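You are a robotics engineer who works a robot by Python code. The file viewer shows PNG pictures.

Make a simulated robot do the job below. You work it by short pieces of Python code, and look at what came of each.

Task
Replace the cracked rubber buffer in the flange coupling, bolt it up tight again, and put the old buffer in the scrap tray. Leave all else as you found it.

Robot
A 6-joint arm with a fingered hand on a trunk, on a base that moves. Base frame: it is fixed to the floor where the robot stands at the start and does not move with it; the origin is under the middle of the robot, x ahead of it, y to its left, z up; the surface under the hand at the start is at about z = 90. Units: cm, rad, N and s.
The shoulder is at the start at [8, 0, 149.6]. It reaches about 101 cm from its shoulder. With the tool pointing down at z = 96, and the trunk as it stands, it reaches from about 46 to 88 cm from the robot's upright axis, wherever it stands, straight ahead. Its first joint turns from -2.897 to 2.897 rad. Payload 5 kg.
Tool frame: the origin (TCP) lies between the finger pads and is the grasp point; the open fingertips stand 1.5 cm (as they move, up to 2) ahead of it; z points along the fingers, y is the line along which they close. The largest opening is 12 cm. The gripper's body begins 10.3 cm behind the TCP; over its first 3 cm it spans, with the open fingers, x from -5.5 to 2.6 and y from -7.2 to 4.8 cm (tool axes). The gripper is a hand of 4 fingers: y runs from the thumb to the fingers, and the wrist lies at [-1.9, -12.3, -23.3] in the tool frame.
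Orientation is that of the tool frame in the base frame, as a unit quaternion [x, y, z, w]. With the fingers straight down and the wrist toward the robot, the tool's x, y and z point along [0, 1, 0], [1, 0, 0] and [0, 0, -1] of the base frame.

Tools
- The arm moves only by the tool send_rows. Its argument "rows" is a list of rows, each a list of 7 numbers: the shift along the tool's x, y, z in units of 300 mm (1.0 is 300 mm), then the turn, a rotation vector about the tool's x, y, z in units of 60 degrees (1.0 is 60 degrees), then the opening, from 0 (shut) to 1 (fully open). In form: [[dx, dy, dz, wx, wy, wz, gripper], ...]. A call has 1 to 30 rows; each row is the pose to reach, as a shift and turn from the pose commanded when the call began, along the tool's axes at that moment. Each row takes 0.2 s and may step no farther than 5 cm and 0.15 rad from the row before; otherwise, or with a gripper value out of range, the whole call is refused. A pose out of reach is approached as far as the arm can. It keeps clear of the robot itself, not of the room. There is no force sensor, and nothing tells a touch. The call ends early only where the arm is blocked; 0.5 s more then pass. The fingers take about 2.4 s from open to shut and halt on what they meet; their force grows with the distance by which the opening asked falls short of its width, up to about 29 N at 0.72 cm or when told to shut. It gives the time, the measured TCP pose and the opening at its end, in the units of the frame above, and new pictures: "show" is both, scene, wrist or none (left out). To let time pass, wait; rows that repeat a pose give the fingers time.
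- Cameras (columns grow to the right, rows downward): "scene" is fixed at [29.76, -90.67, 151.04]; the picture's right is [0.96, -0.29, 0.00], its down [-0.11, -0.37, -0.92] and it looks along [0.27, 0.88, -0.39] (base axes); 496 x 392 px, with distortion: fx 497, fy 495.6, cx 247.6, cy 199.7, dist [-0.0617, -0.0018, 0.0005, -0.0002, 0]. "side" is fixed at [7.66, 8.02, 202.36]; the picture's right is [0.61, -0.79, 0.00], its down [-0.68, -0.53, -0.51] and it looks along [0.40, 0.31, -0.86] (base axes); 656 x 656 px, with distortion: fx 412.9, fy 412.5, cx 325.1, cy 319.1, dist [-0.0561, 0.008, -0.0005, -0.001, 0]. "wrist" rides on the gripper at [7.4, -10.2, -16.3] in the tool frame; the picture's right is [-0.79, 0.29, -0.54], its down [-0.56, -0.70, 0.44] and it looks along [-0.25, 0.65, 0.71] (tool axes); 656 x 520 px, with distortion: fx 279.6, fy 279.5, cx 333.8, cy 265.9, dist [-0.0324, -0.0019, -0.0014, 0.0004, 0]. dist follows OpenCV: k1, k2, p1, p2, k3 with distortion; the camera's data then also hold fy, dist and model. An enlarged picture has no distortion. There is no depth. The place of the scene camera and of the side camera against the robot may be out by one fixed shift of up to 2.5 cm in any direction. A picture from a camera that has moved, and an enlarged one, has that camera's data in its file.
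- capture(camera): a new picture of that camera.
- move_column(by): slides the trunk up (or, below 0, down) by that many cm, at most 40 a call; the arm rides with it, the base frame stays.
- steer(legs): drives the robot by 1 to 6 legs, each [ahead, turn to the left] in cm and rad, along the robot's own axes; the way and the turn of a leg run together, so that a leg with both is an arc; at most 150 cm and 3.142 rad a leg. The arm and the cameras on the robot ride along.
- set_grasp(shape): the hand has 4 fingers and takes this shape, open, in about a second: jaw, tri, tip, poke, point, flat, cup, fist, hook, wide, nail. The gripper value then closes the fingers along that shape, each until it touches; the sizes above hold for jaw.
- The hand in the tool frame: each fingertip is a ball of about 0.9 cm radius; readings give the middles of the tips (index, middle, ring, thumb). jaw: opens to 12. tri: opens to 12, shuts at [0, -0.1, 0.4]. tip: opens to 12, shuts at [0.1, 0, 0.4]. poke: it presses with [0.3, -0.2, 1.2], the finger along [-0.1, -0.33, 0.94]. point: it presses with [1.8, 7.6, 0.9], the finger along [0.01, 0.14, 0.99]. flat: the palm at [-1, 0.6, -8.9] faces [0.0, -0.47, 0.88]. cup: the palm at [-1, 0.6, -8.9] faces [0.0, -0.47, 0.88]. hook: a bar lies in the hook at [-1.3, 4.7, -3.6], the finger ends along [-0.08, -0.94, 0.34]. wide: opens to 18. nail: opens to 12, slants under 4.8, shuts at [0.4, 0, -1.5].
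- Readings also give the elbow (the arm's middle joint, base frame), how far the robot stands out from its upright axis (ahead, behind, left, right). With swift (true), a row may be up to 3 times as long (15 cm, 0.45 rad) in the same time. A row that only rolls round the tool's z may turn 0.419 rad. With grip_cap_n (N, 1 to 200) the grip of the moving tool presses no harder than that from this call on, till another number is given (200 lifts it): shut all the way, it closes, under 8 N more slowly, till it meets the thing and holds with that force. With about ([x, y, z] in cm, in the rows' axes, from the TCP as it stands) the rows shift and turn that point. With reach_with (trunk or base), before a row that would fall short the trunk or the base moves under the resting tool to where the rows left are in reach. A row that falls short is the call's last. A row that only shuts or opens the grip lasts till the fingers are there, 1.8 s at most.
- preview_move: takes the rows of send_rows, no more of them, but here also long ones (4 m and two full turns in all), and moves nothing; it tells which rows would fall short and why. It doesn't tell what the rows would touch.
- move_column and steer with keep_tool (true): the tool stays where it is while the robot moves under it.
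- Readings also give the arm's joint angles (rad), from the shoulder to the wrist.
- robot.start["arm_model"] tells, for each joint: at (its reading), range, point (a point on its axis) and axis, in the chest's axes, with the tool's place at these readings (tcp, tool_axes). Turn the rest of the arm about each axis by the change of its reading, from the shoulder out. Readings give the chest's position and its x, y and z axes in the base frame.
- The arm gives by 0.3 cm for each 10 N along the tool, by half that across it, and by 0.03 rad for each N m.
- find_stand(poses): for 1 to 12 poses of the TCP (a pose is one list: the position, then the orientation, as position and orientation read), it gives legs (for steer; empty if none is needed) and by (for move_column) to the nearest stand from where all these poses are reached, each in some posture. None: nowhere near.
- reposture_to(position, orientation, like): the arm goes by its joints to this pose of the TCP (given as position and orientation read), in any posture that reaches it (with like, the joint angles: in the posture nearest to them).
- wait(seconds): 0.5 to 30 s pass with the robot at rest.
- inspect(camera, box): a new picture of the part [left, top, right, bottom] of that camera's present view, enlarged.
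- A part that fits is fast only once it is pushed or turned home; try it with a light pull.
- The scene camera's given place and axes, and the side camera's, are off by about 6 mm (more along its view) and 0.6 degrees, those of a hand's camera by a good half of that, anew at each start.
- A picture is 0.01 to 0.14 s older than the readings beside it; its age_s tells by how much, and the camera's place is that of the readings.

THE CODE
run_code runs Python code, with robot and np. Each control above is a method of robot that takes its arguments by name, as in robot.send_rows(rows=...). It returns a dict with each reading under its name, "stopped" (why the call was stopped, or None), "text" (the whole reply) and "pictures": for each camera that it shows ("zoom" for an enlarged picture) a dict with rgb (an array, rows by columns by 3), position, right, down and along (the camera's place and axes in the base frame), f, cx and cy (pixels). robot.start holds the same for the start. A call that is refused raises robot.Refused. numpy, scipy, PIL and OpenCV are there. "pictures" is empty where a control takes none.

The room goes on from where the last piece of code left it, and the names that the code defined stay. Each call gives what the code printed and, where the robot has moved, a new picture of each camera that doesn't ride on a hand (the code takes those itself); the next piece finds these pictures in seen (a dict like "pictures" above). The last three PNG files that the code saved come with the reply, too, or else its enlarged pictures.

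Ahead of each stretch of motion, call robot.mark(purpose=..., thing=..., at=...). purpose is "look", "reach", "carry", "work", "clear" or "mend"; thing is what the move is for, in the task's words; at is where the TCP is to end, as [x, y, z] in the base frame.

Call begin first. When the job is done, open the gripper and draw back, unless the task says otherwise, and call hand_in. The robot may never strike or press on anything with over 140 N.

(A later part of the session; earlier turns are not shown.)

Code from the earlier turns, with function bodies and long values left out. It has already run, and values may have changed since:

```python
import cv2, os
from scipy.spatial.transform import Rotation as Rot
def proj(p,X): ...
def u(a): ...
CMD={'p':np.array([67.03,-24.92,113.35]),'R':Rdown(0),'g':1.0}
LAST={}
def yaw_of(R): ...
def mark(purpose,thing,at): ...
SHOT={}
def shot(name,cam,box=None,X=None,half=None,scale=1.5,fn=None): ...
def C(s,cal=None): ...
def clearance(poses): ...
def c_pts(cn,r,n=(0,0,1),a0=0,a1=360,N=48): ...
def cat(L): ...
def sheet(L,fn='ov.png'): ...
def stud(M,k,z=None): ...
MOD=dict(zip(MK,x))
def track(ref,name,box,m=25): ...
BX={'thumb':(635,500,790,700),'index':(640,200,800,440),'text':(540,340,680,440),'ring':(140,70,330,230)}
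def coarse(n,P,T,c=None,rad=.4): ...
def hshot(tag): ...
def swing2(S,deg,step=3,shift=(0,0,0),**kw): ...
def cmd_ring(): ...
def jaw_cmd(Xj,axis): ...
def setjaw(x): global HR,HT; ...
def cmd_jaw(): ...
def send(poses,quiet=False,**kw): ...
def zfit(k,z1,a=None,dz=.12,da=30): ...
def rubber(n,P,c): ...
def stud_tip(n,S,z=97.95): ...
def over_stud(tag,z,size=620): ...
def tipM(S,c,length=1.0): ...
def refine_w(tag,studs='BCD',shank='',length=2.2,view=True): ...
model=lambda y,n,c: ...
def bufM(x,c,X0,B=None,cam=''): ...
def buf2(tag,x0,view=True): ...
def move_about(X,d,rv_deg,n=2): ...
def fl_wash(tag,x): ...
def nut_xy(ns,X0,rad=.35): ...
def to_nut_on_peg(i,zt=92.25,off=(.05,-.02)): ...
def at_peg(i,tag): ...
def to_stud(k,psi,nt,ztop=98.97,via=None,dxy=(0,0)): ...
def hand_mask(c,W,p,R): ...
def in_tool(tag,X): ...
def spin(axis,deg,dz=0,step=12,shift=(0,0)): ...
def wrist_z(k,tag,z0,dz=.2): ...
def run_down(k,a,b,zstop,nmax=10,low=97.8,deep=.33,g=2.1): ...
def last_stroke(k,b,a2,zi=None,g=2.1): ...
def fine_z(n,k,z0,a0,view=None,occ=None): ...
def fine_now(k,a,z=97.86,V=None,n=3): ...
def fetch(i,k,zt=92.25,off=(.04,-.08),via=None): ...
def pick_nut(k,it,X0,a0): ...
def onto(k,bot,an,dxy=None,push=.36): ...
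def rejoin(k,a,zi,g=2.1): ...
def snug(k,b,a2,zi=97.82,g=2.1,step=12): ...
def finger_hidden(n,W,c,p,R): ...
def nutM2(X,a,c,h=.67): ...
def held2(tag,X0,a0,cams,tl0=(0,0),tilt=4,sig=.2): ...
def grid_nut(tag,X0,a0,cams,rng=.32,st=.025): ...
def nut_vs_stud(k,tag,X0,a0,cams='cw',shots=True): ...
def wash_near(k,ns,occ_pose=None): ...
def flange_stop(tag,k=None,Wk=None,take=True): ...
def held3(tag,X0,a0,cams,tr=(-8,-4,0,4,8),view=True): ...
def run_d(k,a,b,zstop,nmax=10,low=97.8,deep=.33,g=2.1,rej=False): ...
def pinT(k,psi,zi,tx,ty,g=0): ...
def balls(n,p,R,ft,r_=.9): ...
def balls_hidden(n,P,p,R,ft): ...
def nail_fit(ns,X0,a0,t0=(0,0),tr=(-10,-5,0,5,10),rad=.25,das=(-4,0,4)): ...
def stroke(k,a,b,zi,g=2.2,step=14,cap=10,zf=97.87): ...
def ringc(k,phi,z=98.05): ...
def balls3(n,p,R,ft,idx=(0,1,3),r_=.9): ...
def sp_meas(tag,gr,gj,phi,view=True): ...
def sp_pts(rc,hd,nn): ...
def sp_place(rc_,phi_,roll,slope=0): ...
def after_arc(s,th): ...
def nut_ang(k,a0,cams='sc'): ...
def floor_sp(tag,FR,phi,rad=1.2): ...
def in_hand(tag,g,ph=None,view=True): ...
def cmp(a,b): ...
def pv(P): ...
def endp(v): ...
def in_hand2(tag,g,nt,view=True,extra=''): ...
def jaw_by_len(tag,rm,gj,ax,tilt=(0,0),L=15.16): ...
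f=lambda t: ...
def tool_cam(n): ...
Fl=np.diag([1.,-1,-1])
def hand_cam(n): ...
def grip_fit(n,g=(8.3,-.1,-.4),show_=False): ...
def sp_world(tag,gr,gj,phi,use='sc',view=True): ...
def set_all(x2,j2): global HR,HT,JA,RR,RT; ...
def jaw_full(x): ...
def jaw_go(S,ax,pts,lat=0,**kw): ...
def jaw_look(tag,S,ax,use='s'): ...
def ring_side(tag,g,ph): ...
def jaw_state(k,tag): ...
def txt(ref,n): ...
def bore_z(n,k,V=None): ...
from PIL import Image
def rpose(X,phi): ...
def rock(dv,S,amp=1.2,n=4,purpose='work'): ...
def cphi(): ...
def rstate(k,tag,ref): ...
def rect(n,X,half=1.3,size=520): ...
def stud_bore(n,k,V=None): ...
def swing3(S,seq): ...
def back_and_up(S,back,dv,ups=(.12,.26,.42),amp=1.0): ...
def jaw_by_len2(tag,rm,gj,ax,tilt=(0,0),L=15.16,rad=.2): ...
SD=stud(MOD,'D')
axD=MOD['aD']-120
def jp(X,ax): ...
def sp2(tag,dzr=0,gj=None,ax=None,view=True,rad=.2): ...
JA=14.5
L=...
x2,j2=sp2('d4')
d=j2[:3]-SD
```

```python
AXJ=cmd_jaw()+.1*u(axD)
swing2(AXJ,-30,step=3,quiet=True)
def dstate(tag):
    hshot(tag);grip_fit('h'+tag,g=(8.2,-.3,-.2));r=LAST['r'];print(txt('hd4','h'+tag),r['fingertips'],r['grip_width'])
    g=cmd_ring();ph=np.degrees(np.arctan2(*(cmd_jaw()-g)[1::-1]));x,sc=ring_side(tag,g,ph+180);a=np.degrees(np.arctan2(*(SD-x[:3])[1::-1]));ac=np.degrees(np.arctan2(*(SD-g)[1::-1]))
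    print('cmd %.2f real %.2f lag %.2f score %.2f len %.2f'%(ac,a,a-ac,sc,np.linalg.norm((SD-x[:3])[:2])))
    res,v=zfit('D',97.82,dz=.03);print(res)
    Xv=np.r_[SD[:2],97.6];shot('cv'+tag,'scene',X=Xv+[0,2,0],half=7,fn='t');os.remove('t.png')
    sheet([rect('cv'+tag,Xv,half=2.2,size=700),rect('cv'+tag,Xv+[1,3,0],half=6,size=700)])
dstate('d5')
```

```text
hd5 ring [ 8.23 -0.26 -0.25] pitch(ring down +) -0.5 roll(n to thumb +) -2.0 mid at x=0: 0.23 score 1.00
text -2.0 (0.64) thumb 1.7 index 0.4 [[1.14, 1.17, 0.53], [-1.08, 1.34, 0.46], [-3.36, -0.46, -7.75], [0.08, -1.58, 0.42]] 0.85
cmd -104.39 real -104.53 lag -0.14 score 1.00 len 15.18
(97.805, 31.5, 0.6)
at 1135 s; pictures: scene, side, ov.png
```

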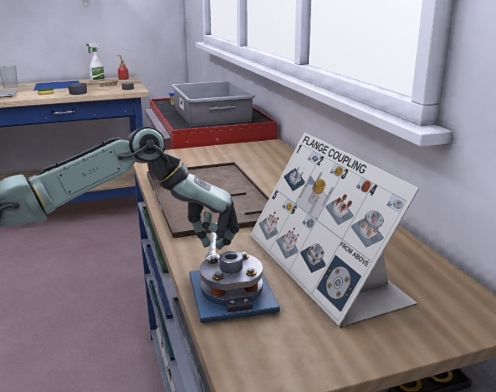

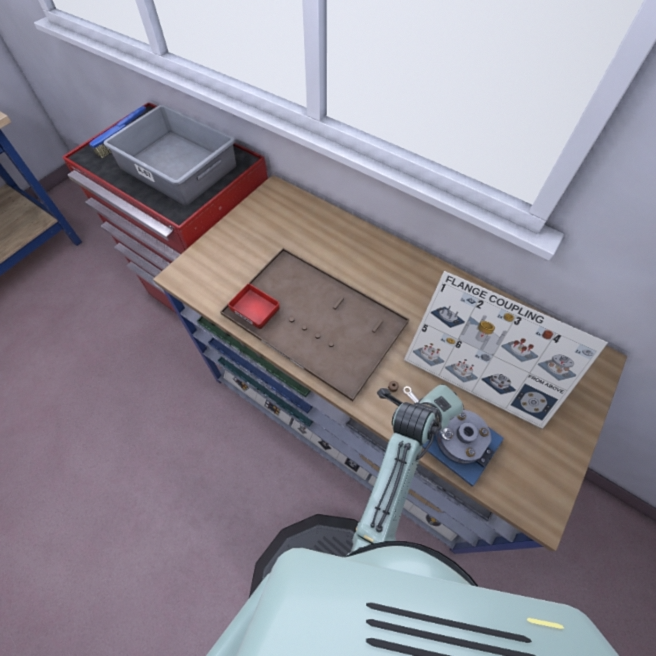

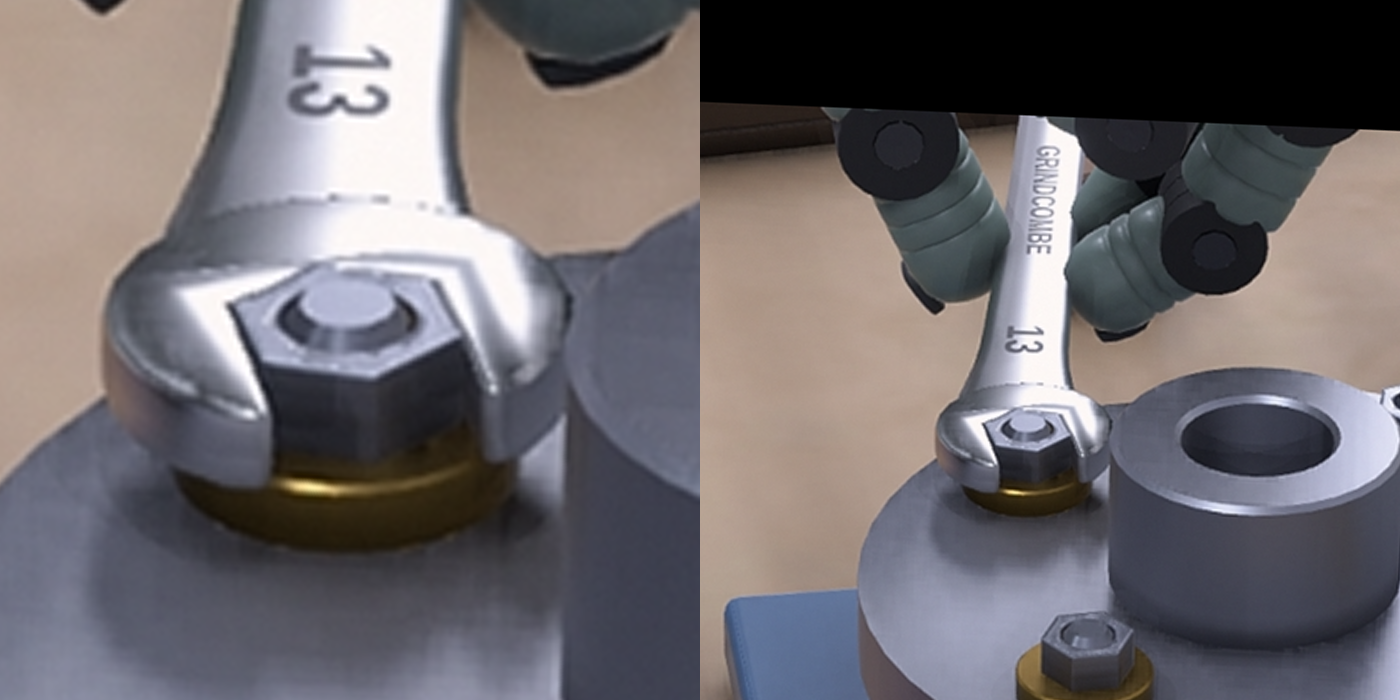

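```python
swing2(AXJ,-17,step=2.5,quiet=True)
dstate('d6')
```

```text
hd6 ring [ 8.21 -0.35 -0.22] pitch(ring down +) -0.6 roll(n to thumb +) -2.0 mid at x=0: 0.28 score 1.00
text 2.2 (0.70) thumb 4.2 index 2.2 [[1.14, 1.17, 0.53], [-1.21, 1.24, 0.53], [-3.36, -0.46, -7.75], [-0.01, -1.62, 0.42]] 0.83
cmd -121.48 real -120.97 lag 0.51 score 1.00 len 15.20
(97.823, 16.5, 0.63)
at 1137 s; pictures: scene, side, ov.png
```

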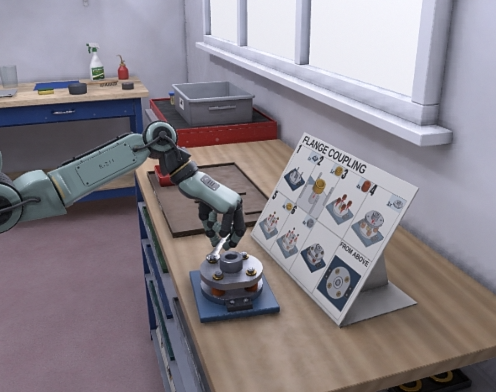

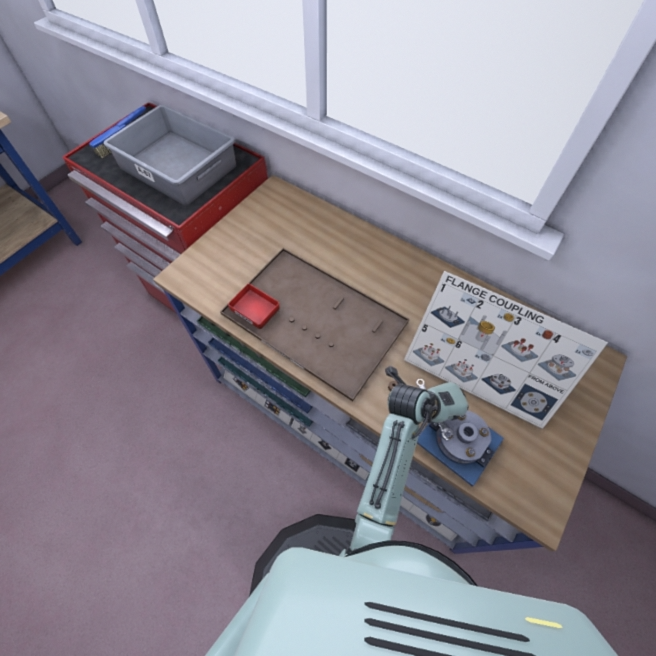

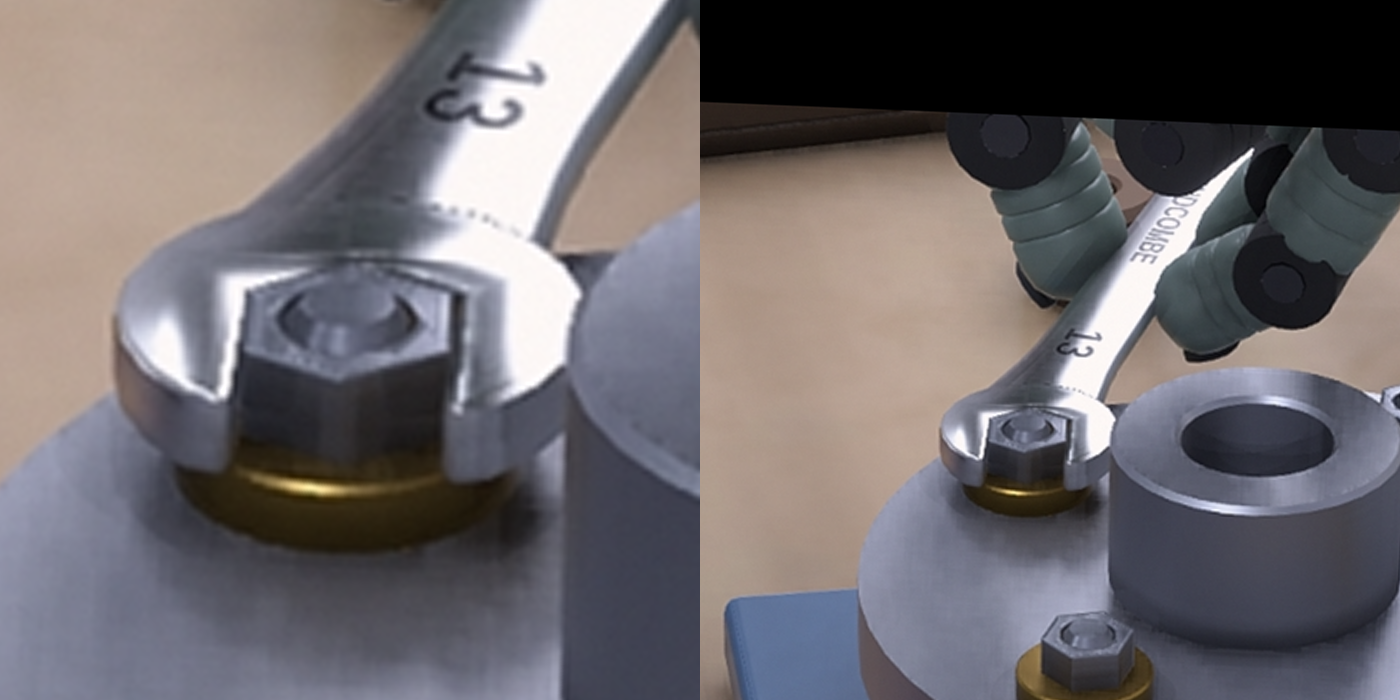

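```python
print([ (k,round(SHOT[k]['r']['time_s'],1),round(yaw_of(SHOT[k]['cmd']['R']),1),SHOT[k]['r']['grip_width']) for k in SHOT if k[0]=='h' and SHOT[k]['r']['time_s']<150])
for k,a in(('A',58.5),('B',1.),('C',10.)):
    try: nut_ang(k,a,cams='sc')
    except Exception as e: print(k,e)
print(BX)
```

```text
[('h20', 51.8, np.float64(-29.0), 0.86), ('h21', 52.9, np.float64(-23.0), 0.86), ('h22', 54.5, np.float64(-8.0), 0.86), ('h23', 56.3, np.float64(12.0), 0.9), ('h24', 58.1, np.float64(36.0), 0.91), ('h29', 68.4, np.float64(33.7), 0.88), ('h30', 69.6, np.float64(33.8), 0.87), ('h31', 71.0, np.float64(33.9), 0.87), ('h34', 78.4, np.float64(-32.7), 0.9), ('h34d', 79.7, np.float64(-32.7), 0.9), ('h35_0', 81.1, np.float64(-25.7), 0.9), ('h35_1', 82.3, np.float64(-13.7), 0.9), ('h35_2', 83.6, np.float64(-0.7), 0.9), ('h35_3', 85.1, np.float64(12.3), 0.9), ('h35_4', 86.6, np.float64(33.3), 0.9), ('h36', 86.6, np.float64(33.3), 0.9), ('h37', 87.8, np.float64(30.8), 0.86), ('h37b', 89.0, np.float64(30.8), 0.86), ('h39', 91.3, np.float64(29.0), 0.85), ('h41', 91.9, np.float64(29.0), 0.85), ('h41d', 93.3, np.float64(29.0), 0.86), ('h42a', 95.0, np.float64(41.0), 0.77), ('h42b', 97.1, np.float64(59.0), 0.0), ('h42', 97.1, np.float64(59.0), 0.0), ('h43', 98.8, np.float64(54.0), 0.0), ('h45', 103.8, np.float64(49.7), 0.85), ('h46', 105.2, np.float64(50.1), 0.86), ('h47', 106.6, np.float64(58.1), 0.86), ('h48', 107.8, np.float64(53.6), 0.86), ('h49', 109.3, np.float64(53.6), 0.86), ('h51', 111.8, np.float64(24.0), 0.75), ('h52', 113.1, np.float64(24.0), 0.74), ('h54', 116.9, np.float64(-21.4), 0.75), ('h55', 118.8, np.float64(-20.8), 0.75), ('h56', 120.3, np.float64(-8.8), 0.75), ('h57', 122.6, np.float64(18.2), 0.75), ('h58', 125.1, np.float64(11.6), 0.75), ('h59', 127.0, np.float64(11.9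), 0.74), ('h60', 128.7, np.float64(20.9), 0.63), ('h61', 130.4, np.float64(36.9), 0.63), ('h62', 133.0, np.float64(73.9), 0.63), ('h63', 137.3, np.float64(45.7), 0.71)]
A angle 57.7 [-0.007  0.002  0.006] [0.86, 0.73]
B angle 1.0 [ 0.     0.    -0.025] [0.84, 0.71]
C angle 10.9 [ 0.    -0.006 -0.03 ] [0.5, 0.8]
{'thumb': (635, 500, 790, 700), 'index': (640, 200, 800, 440), 'text': (540, 340, 680, 440), 'ring': (140, 70, 330, 230)}
at 1137 s; pictures: 2994_zoom.png, 2996_zoom.png, 2998_zoom.png
```

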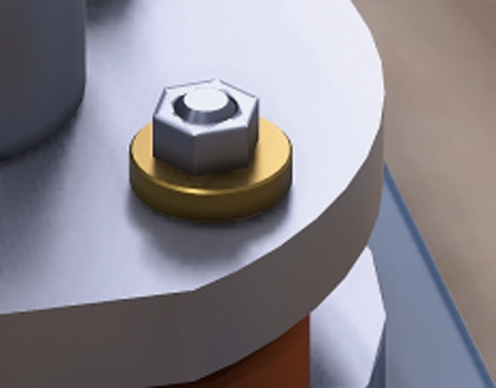

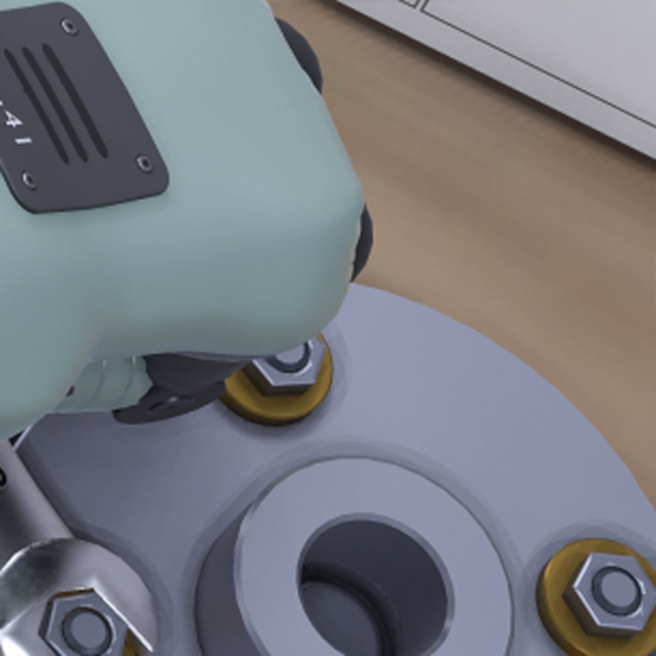

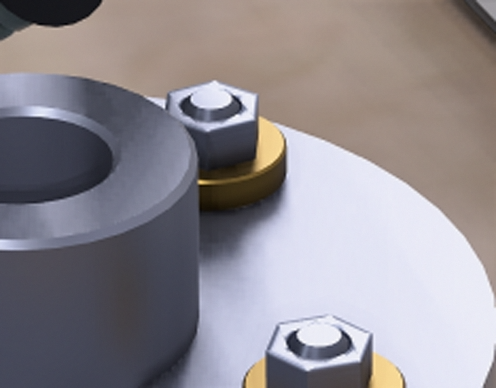

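```python
def ld(ref,n):
    o=[]
    for k in('text','thumb','index','ring'):
        d,q=track(ref,n,BX[k]);o.append('%s %.1f(%.1f)'%(k,d@[-.54,.84],q))
    return ' '.join(o)
for ref,ns in(('h24',['h20','h21','h22','h23']),('h34d',['h35_0','h35_1','h35_2','h35_3','h35_4','h37']),('h41d',['h42a']),('h46',['h47','h48']),('h55',['h56','h57','h58']),('h59',['h60','h61','h62']),('ha6',['ha8','ha9','ha10','ha11','ha14']),('hb3',['hb4','hb5','hb6']),('hd4',['hd5','hd6'])):
    for n in ns: print(ref,n,'%.0f'%(yaw_of(SHOT[n]['cmd']['R'])-yaw_of(SHOT[ref]['cmd']['R'])),ld(ref,n))
    print()
print([ (k,round(SHOT[k]['r']['time_s'],1),round(yaw_of(SHOT[k]['cmd']['R']),1)) for k in SHOT if k[:2]=='ht'])
```

```text
h24 h20 -65 text 2.7(0.7) thumb 0.6(0.8) index 1.5(0.7) ring 8.1(0.7)
h24 h21 -59 text 1.6(0.7) thumb 0.7(0.8) index 1.4(0.8) ring 3.5(0.7)
h24 h22 -44 text 1.1(0.7) thumb 0.5(0.9) index 1.2(0.8) ring 2.4(0.8)
h24 h23 -24 text 0.1(0.8) thumb 0.6(0.9) index 0.4(0.8) ring -0.7(0.9)

h34d h35_0 7 text 0.8(1.0) thumb 0.1(1.0) index 0.3(1.0) ring 1.7(0.8)
h34d h35_1 19 text -0.5(0.9) thumb 0.0(1.0) index -0.1(1.0) ring -3.1(0.8)
h34d h35_2 32 text 0.7(0.9) thumb 0.4(0.9) index 0.1(0.9) ring 0.0(0.8)
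h34d h35_3 45 text 2.1(0.8) thumb -0.0(0.9) index 0.3(0.8) ring 5.2(0.8)
h34d h35_4 66 text 1.8(0.8) thumb 0.1(0.9) index 0.1(0.7) ring 2.5(0.7)
h34d h37 64 text 6.4(0.8) thumb 2.6(0.9) index 0.7(0.7) ring 9.9(0.7)

h41d h42a 12 text 1.7(0.7) thumb -2.1(0.9) index 0.0(0.8) ring 2.9(0.8)

h46 h47 8 text 0.3(0.8) thumb 0.2(1.0) index 0.1(0.8) ring 0.4(0.8)
h46 h48 4 text 0.7(0.8) thumb 0.2(1.0) index 0.3(0.9) ring 2.6(0.9)

h55 h56 12 text -0.5(0.9) thumb 0.1(0.9) index -0.5(0.8) ring -1.3(0.7)
h55 h57 39 text 1.0(0.7) thumb -0.9(0.9) index 0.9(0.7) ring 4.6(0.8)
h55 h58 32 text -2.0(0.7) thumb -0.4(0.9) index 0.4(0.7) ring -7.9(0.7)

h59 h60 9 text 0.0(0.8) thumb -2.0(0.9) index 1.2(0.9) ring -0.7(0.9)
h59 h61 25 text -0.0(0.8) thumb -1.8(0.9) index 1.5(0.8) ring -1.2(0.9)
h59 h62 62 text 0.2(0.7) thumb -1.5(0.8) index 1.7(0.8) ring -0.1(0.7)

ha6 ha8 -27 text -0.6(0.8) thumb -1.6(0.9) index -1.0(0.8) ring 2.9(0.8)
ha6 ha9 -39 text 1.9(0.7) thumb -1.7(0.9) index -0.6(0.8) ring 12.0(0.8)
ha6 ha10 -49 text 4.4(0.7) thumb -1.3(0.9) index -0.1(0.7) ring 18.1(0.8)
ha6 ha11 -43 text 2.1(0.7) thumb 3.0(0.9) index 0.3(0.7) ring 5.4(0.8)
ha6 ha14 -43 text 6.2(0.7) thumb 4.3(0.9) index 1.0(0.7) ring 17.7(0.6)

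hb3 hb4 -31 text -2.4(0.9) thumb -0.5(0.9) index -0.4(0.8) ring -6.2(0.7)
hb3 hb5 -51 text -4.1(0.9) thumb -3.6(0.9) index -4.5(0.8) ring -5.7(0.7)
hb3 hb6 -45 text 0.7(0.8) thumb -0.6(0.8) index -3.2(0.7) ring -5.7(0.5)

hd4 hd5 -30 text -2.0(0.6) thumb 1.7(0.8) index 0.4(0.7) ring -6.1(0.9)
hd4 hd6 -47 text 2.2(0.7) thumb 4.2(0.8) index 2.2(0.8) ring 1.4(0.9)

[('ht0', 1086.1, np.float64(5.9)), ('ht1', 1087.0, np.float64(-1.1)), ('ht2', 1087.9, np.float64(-6.1)), ('ht3', 1088.7, np.float64(-11.1)), ('ht4', 1089.5, np.float64(-17.1)), ('ht5', 1090.2, np.float64(-23.1)), ('ht6', 1091.0, np.float64(-29.1)), ('ht7', 1091.8, np.float64(-34.1)), ('ht8', 1092.8, np.float64(-41.1))]
at 1137 s; pictures: none, as the robot has not moved
```

```python
print([k for k in SHOT if 48<SHOT[k]['r']['time_s']<55 or 79<SHOT[k]['r']['time_s']<83 or 104<SHOT[k]['r']['time_s']<108 or 118<SHOT[k]['r']['time_s']<121 or 126<SHOT[k]['r']['time_s']<129])
def topview(n,k,z=97.83,half=1.1,size=600,d=None):
    s=SHOT[n];c=C(s);S=stud(MOD,k)
    P,T=cat([c_pts(np.r_[S[:2],97.95],.30,N=30),c_pts(np.r_[S[:2],97.84],.436,N=30)]);d,sc=coarse(n,P,T,c,rad=.3)
    g=(np.arange(size)-size/2+.5)/size*2*half;U,V=np.meshgrid(g,g);P=np.stack([S[0]+U,S[1]-V,0*U+z],-1)+d
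    q=((proj(c,P.reshape(-1,3))+.5)/s['scale']-.5).reshape(size,size,2).astype(np.float32)
    return cv2.remap(s['rgb'],q[...,0],q[...,1],cv2.INTER_CUBIC)
V=[]
for n in('r19','r20','r21'):
    a=topview(n,'A');a=np.clip((a.astype(float)-40)*2,0,255).astype(np.uint8)
    for i in range(6):
        t=np.radians(56.5+60*i);cv2.line(a,(int(300+170*np.cos(t)),int(300-170*np.sin(t))),(int(300+240*np.cos(t)),int(300-240*np.sin(t))),(255,0,0),1,cv2.LINE_AA)
    V.append(a)
sheet(V)
```

```text
['w18', 'r18', 's18', 'w19', 'r19', 's19', 's20', 'r20', 'h20', 's21', 'r21', 'h21', 's22', 'r22', 'h22', 'w34d', 'r34d', 's34d', 'c34d', 'h34d', 'h35_0', 'h35_1', 'h46', 'w46', 'r46', 's46', 'c46', 'sc46', 'h47', 'h48', 'w48', 'r48', 's48', 'c48', 'c55', 's55', 'h55', 'h56', 'c56', 's56', 'h59', 'c59', 's59', 'h60', 'c60']
at 1137 s; pictures: ov.png
```

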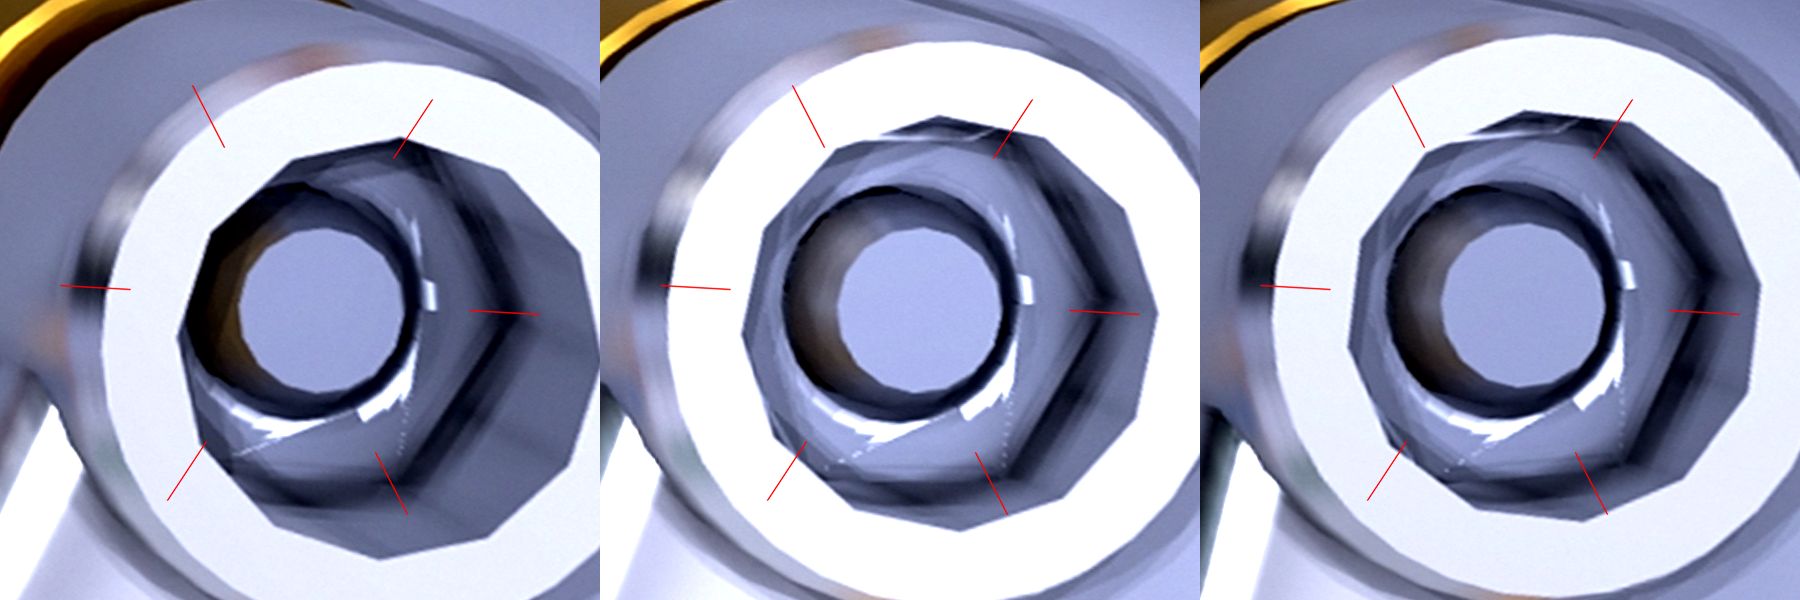

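```python
MOD.update(aA=57.7,aB=61.0,aC=10.5,aD=16.5)
swing2(AXJ,3.8,step=1.9,quiet=True)
dstate('d7')
print(ld('hd6','hd7'))
```

```text
hd7 ring [ 8.22 -0.31 -0.24] pitch(ring down +) -0.5 roll(n to thumb +) -2.3 mid at x=0: 0.25 score 1.00
text 1.0 (0.66) thumb 3.6 index 1.8 [[1.14, 1.17, 0.53], [-1.17, 1.29, 0.49], [-3.36, -0.46, -7.75], [-0.01, -1.62, 0.42]] 0.83
cmd -117.65 real -117.67 lag -0.01 score 1.00 len 15.20
(97.822, 15.0, 0.71)
text -1.4(0.9) thumb -0.8(0.9) index -0.6(0.9) ring -3.6(1.0)
at 1138 s; pictures: scene, side, ov.png
```

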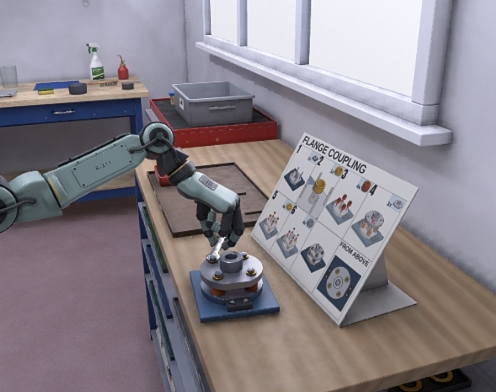

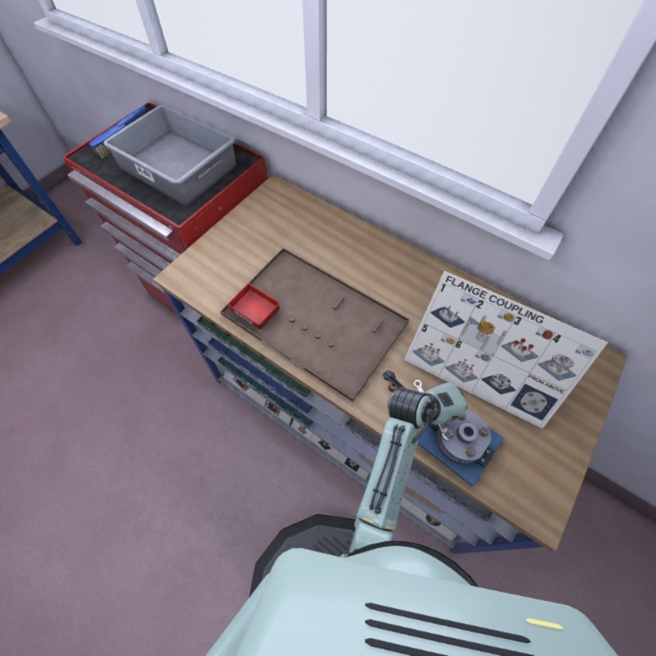

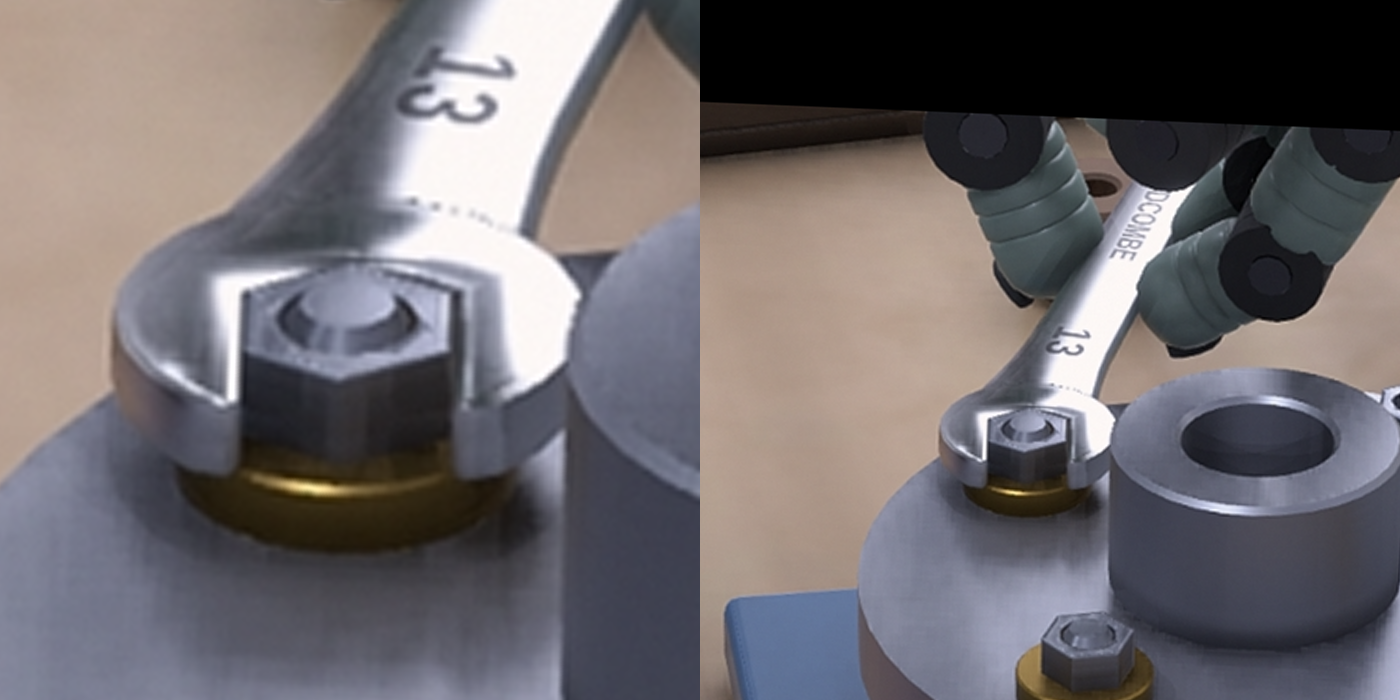

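```python
ax0=np.degrees(np.arctan2(*(cmd_jaw()-cmd_ring())[1::-1]))+JA;S0=cmd_jaw();print(ax0,S0-SD)
R0j=CMD['R'].copy();p0=CMD['p'].copy();ua=u(-103.3)
L=[(p0+d*ua+[0,0,z],R0j,0) for d,z in((-.15,0),(-.4,0.01),(-.75,.03),(-1.15,.06),(-1.55,.12))]
axD2=MOD['aD']-60
a_=np.r_[AXJ[:2],0];pe=p0-1.85*ua+[0,0,.18]
for f in (.03,.1,.2,.32,.45,.58,.71,.83,.92,.98,1):
    Rz=Rot.from_euler('z',f*(axD2+103.3),degrees=True).as_matrix();L.append((a_+Rz@(pe-a_),Rz@R0j,0))
print(pv(L));clearance(L[::3])
mark('work','nut of the flange coupling',L[-1][0]);send(L,quiet=True)
hshot('d8');grip_fit('hd8',g=(8.2,-.3,-.2));print(txt('hd4','hd8'))
x2,j2=sp2('d8',rad=.3)
d=j2[:3]-SD;print('along %.3f lat %.3f z %.2f'%(d@u(axD2),d@u(axD2+90),j2[2]))
```

```text
-103.45084567116783 [-0.064  0.047 -0.379]
every row is in reach
clear wrist/hand/cam [30.72   7.621 23.292] ik err 0.0 q end [ 0.047 -0.251  0.     2.097  0.367 -1.276 -0.591]
hd8 ring [ 8.18 -0.36 -0.24] pitch(ring down +) -0.6 roll(n to thumb +) -2.6 mid at x=0: 0.26 score 1.00
text 2.0 (0.80) thumb 3.2 index 1.5
ring [ 40.191  13.783  98.128   1.953   0.258 122.168] 1.0 vs cmd [-0.088 -0.007 -0.   ]
jaw [ 48.323   0.989  97.604   0.651  -0.446 -42.151] 0.96 handle dir -57.6
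jaw vs cmd [ 0.043  0.079 -0.146]
along -2.001 lat -0.010 z 97.60
at 1141 s; pictures: scene, side, ov.png
```

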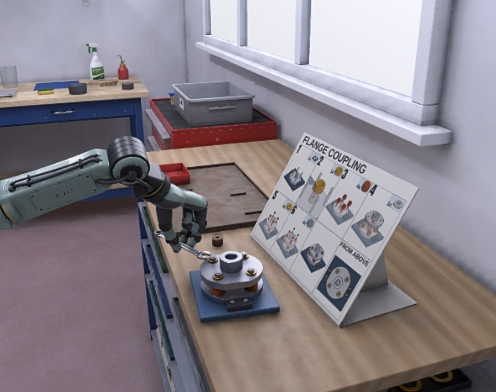

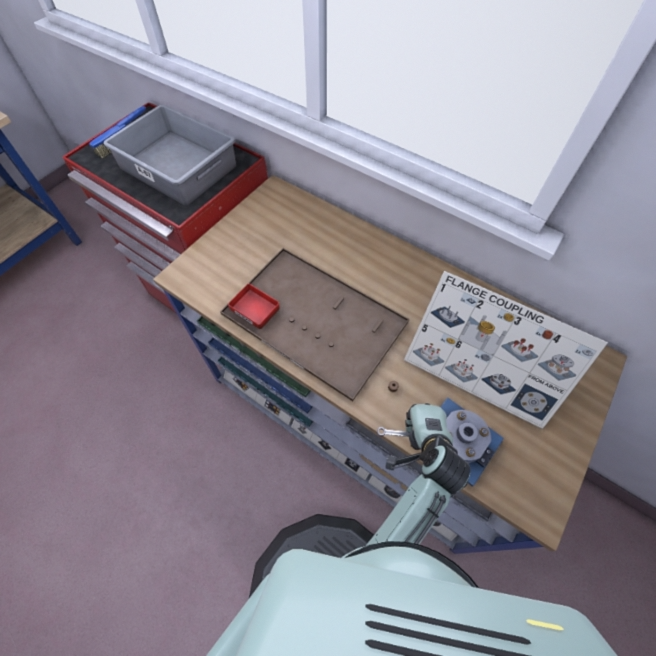

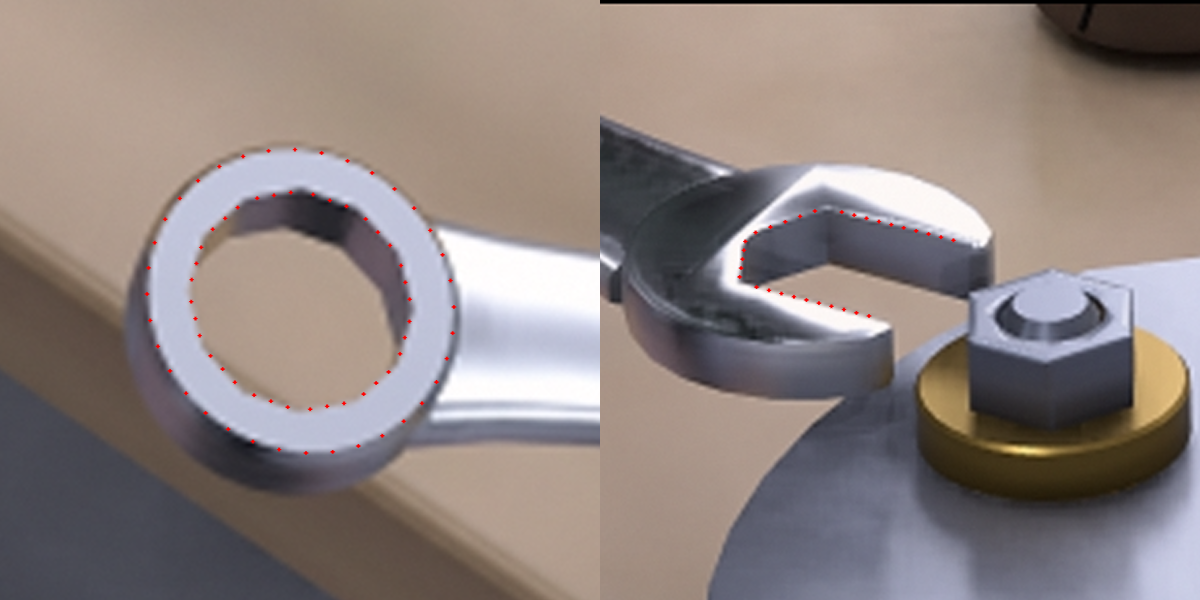

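```python
aD=nut_ang('D',16.5,cams='c')[0];MOD.update(aD=aD);axD2=aD-60
setjaw(np.r_[j2[:5],-43.1]);JA=14.5
jaw_go(SD,axD2,[(-1.85,97.6),(-1.6,97.59),(-1.35,97.58),(-1.17,97.58),(-1.05,97.58)],quiet=True)
hshot('d9');grip_fit('hd9',g=(8.2,-.3,-.2));print(txt('hd8','hd9'))
x2,j2=sp2('d9',dzr=.08)
d=j2[:3]-SD;print('along %.3f lat %.3f z %.2f'%(d@u(axD2),d@u(axD2+90),j2[2]))
```

```text
D angle 16.4 [-0.003 -0.003 -0.006] [0.77]
hd9 ring [ 8.18 -0.33 -0.23] pitch(ring down +) -0.6 roll(n to thumb +) -2.4 mid at x=0: 0.28 score 1.00
text -0.3 (0.94) thumb 0.1 index 0.0
ring [ 40.979  13.253  98.184   1.979   0.096 121.834] 0.98 vs cmd [-0.11   0.039 -0.   ]
jaw [ 48.968   0.37   97.595   0.858  -0.509 -42.896] 0.97 handle dir -58.2
jaw vs cmd [-0.053  0.027  0.015]
along -1.107 lat -0.017 z 97.60
at 1142 s; pictures: scene, side, ov.png
```

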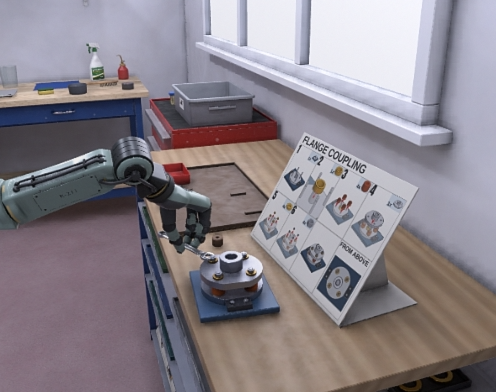

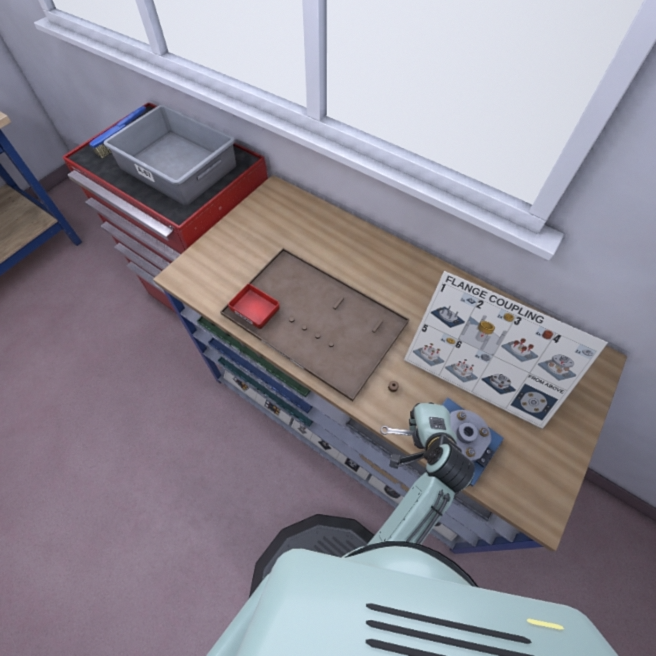

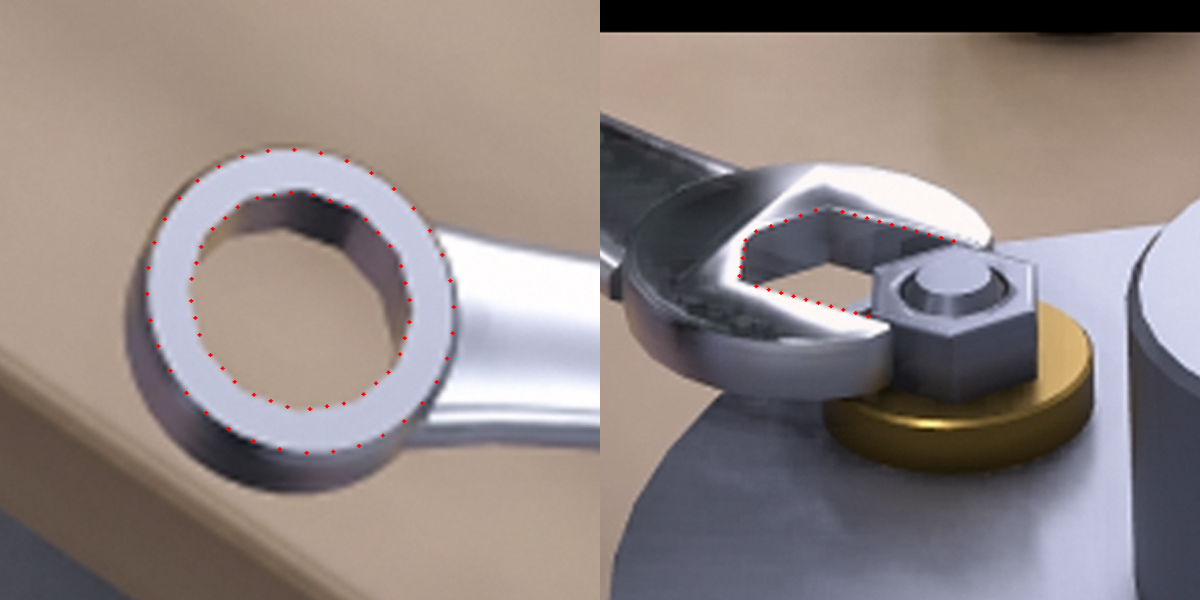

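```python
jaw_go(SD,axD2,[(-.9,97.57),(-.68,97.57),(-.45,97.57),(-.25,97.57),(-.1,97.57),(-.04,97.57)],quiet=True)
hshot('d10');xg=grip_fit('hd10',g=(8.2,-.3,-.2));print(ld('hd9','hd10'));t=Fl@xg[:3]
assert abs(t[0]-8.18)<.08 and abs(t[1]+.33)<.25
AXJ=cmd_jaw()+.1*u(axD2)
swing2(AXJ,-27,step=3,quiet=True)
dstate('d11');print(ld('hd10','hd11'))
```

```text
hd10 ring [ 8.18 -0.28 -0.21] pitch(ring down +) -0.7 roll(n to thumb +) -2.2 mid at x=0: 0.31 score 1.00
text -0.6(0.9) thumb 0.0(1.0) index -0.1(1.0) ring -2.5(1.0)
hd11 ring [ 8.16 -0.72 -0.28] pitch(ring down +) -1.0 roll(n to thumb +) -2.1 mid at x=0: 0.28 score 1.00
text 14.1 (0.73) thumb 10.3 index 5.4 [[1.12, 1.06, 0.37], [-1.16, 1.16, 0.53], [-3.36, -0.46, -7.75], [-0.03, -1.69, 0.35]] 0.86
cmd -85.41 real -82.58 lag 2.83 score 1.00 len 15.17
(97.806, 55.5, 0.56)
text 12.9(0.7) thumb 7.1(0.9) index 4.2(0.8) ring 26.5(0.7)
at 1146 s; pictures: scene, side, ov.png
```

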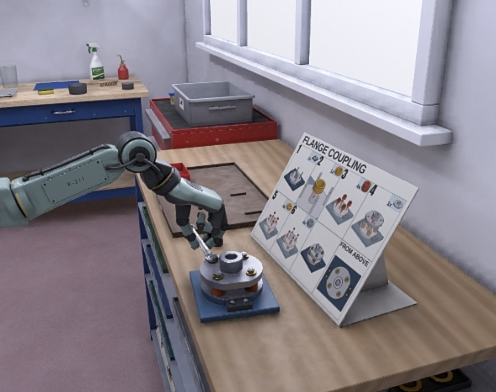

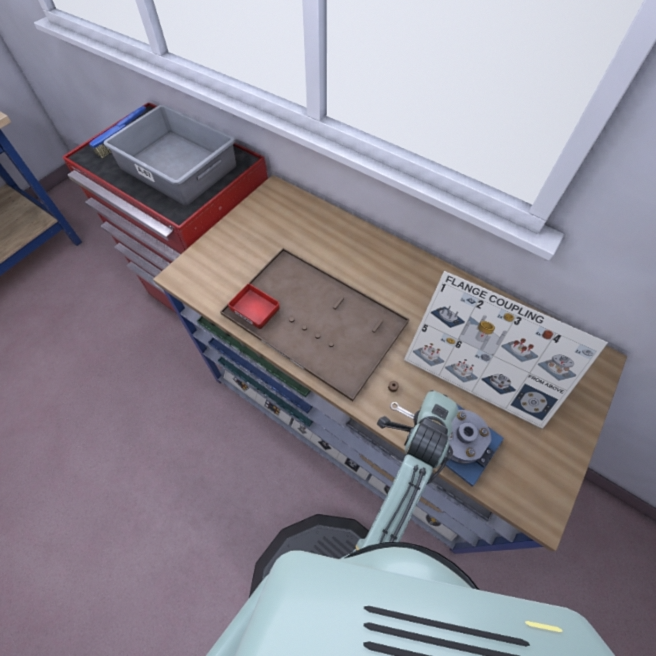

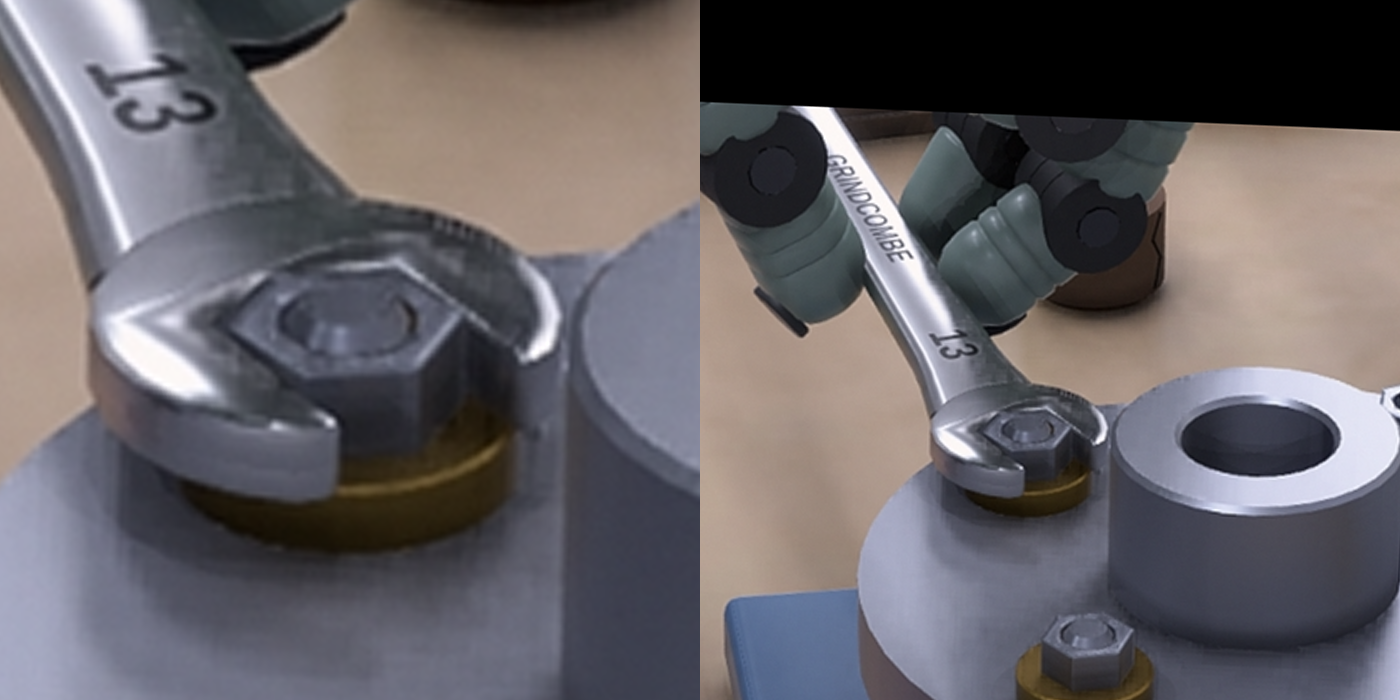

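```python
a0=nut_ang('D',55.5,cams='c')[0]
swing2(AXJ,-4,step=1.4,quiet=True)
dstate('d12');print(ld('hd10','hd12'))
a1=nut_ang('D',a0-1,cams='c')[0]
print(LAST['r']['position'],CMD['p'])
```

```text
D angle 56.1 [-0.007 -0.006 -0.012] [0.64]
hd12 ring [ 8.15 -0.85 -0.26] pitch(ring down +) -0.7 roll(n to thumb +) -2.0 mid at x=0: 0.26 score 1.00
text 19.3 (0.66) thumb 13.2 index 7.2 [[1.08, 1.01, 0.37], [-1.16, 1.12, 0.43], [-3.36, -0.46, -7.75], [-0.15, -1.81, 0.38]] 0.86
cmd -89.42 real -86.49 lag 2.93 score 1.00 len 15.18
(97.821, 51.0, 0.59)
text 18.2(0.6) thumb 9.8(0.9) index 6.0(0.8) ring 32.9(-1.0)
D angle 50.8 [-0.001 -0.004 -0.006] [0.72]
[49.65, 6.62, 97.91] [49.821  6.57  98.011]
at 1147 s; pictures: scene, side, ov.png
```

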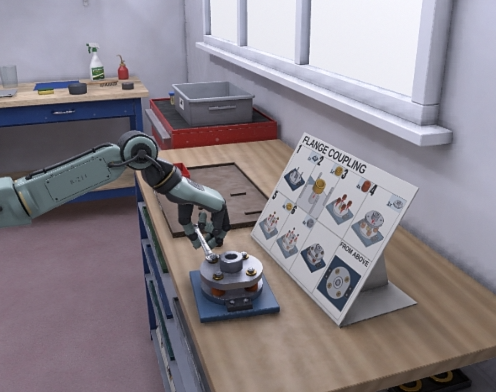

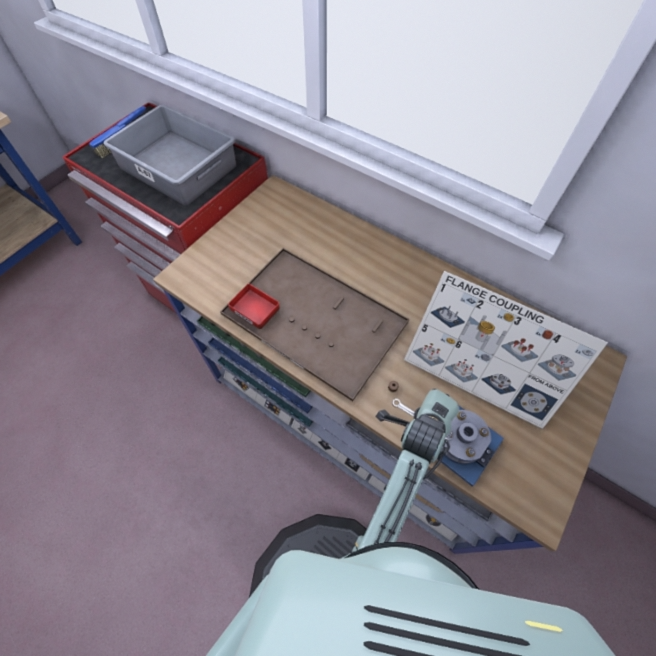

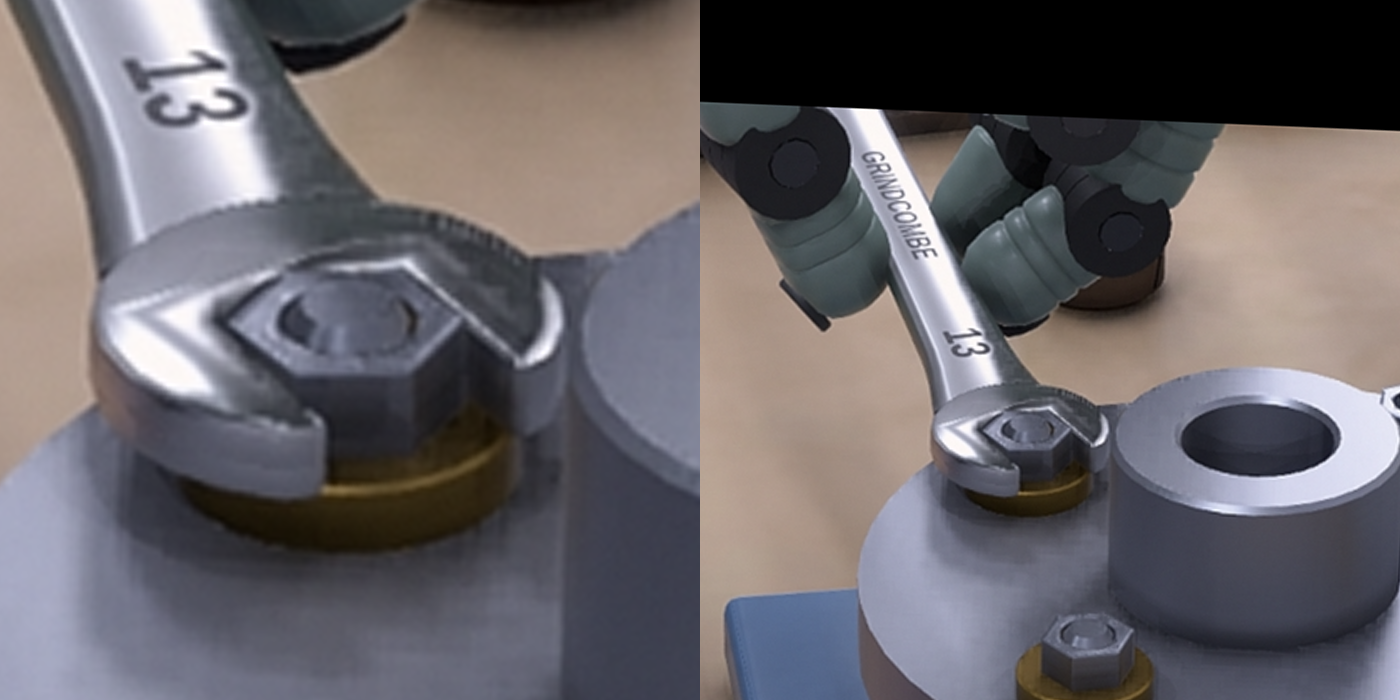

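```python
Xv=np.r_[SD[:2],97.6]
ims=[rect('cv'+t,Xv+[2,0,-1],half=5,size=900) for t in('d7','d11','d12')]
g=[cv2.cvtColor(i,cv2.COLOR_RGB2GRAY) for i in ims]
Image.fromarray(np.concatenate([np.stack([g[0],g[1],g[1]],-1),np.stack([g[0],g[2],g[2]],-1)],1)).save('ov.png')
shot('nowc','scene',X=np.array([52.9,-3.9,95]),half=14,fn='nowc')
```

```text
at 1147 s; pictures: ov.png, nowc.png
```

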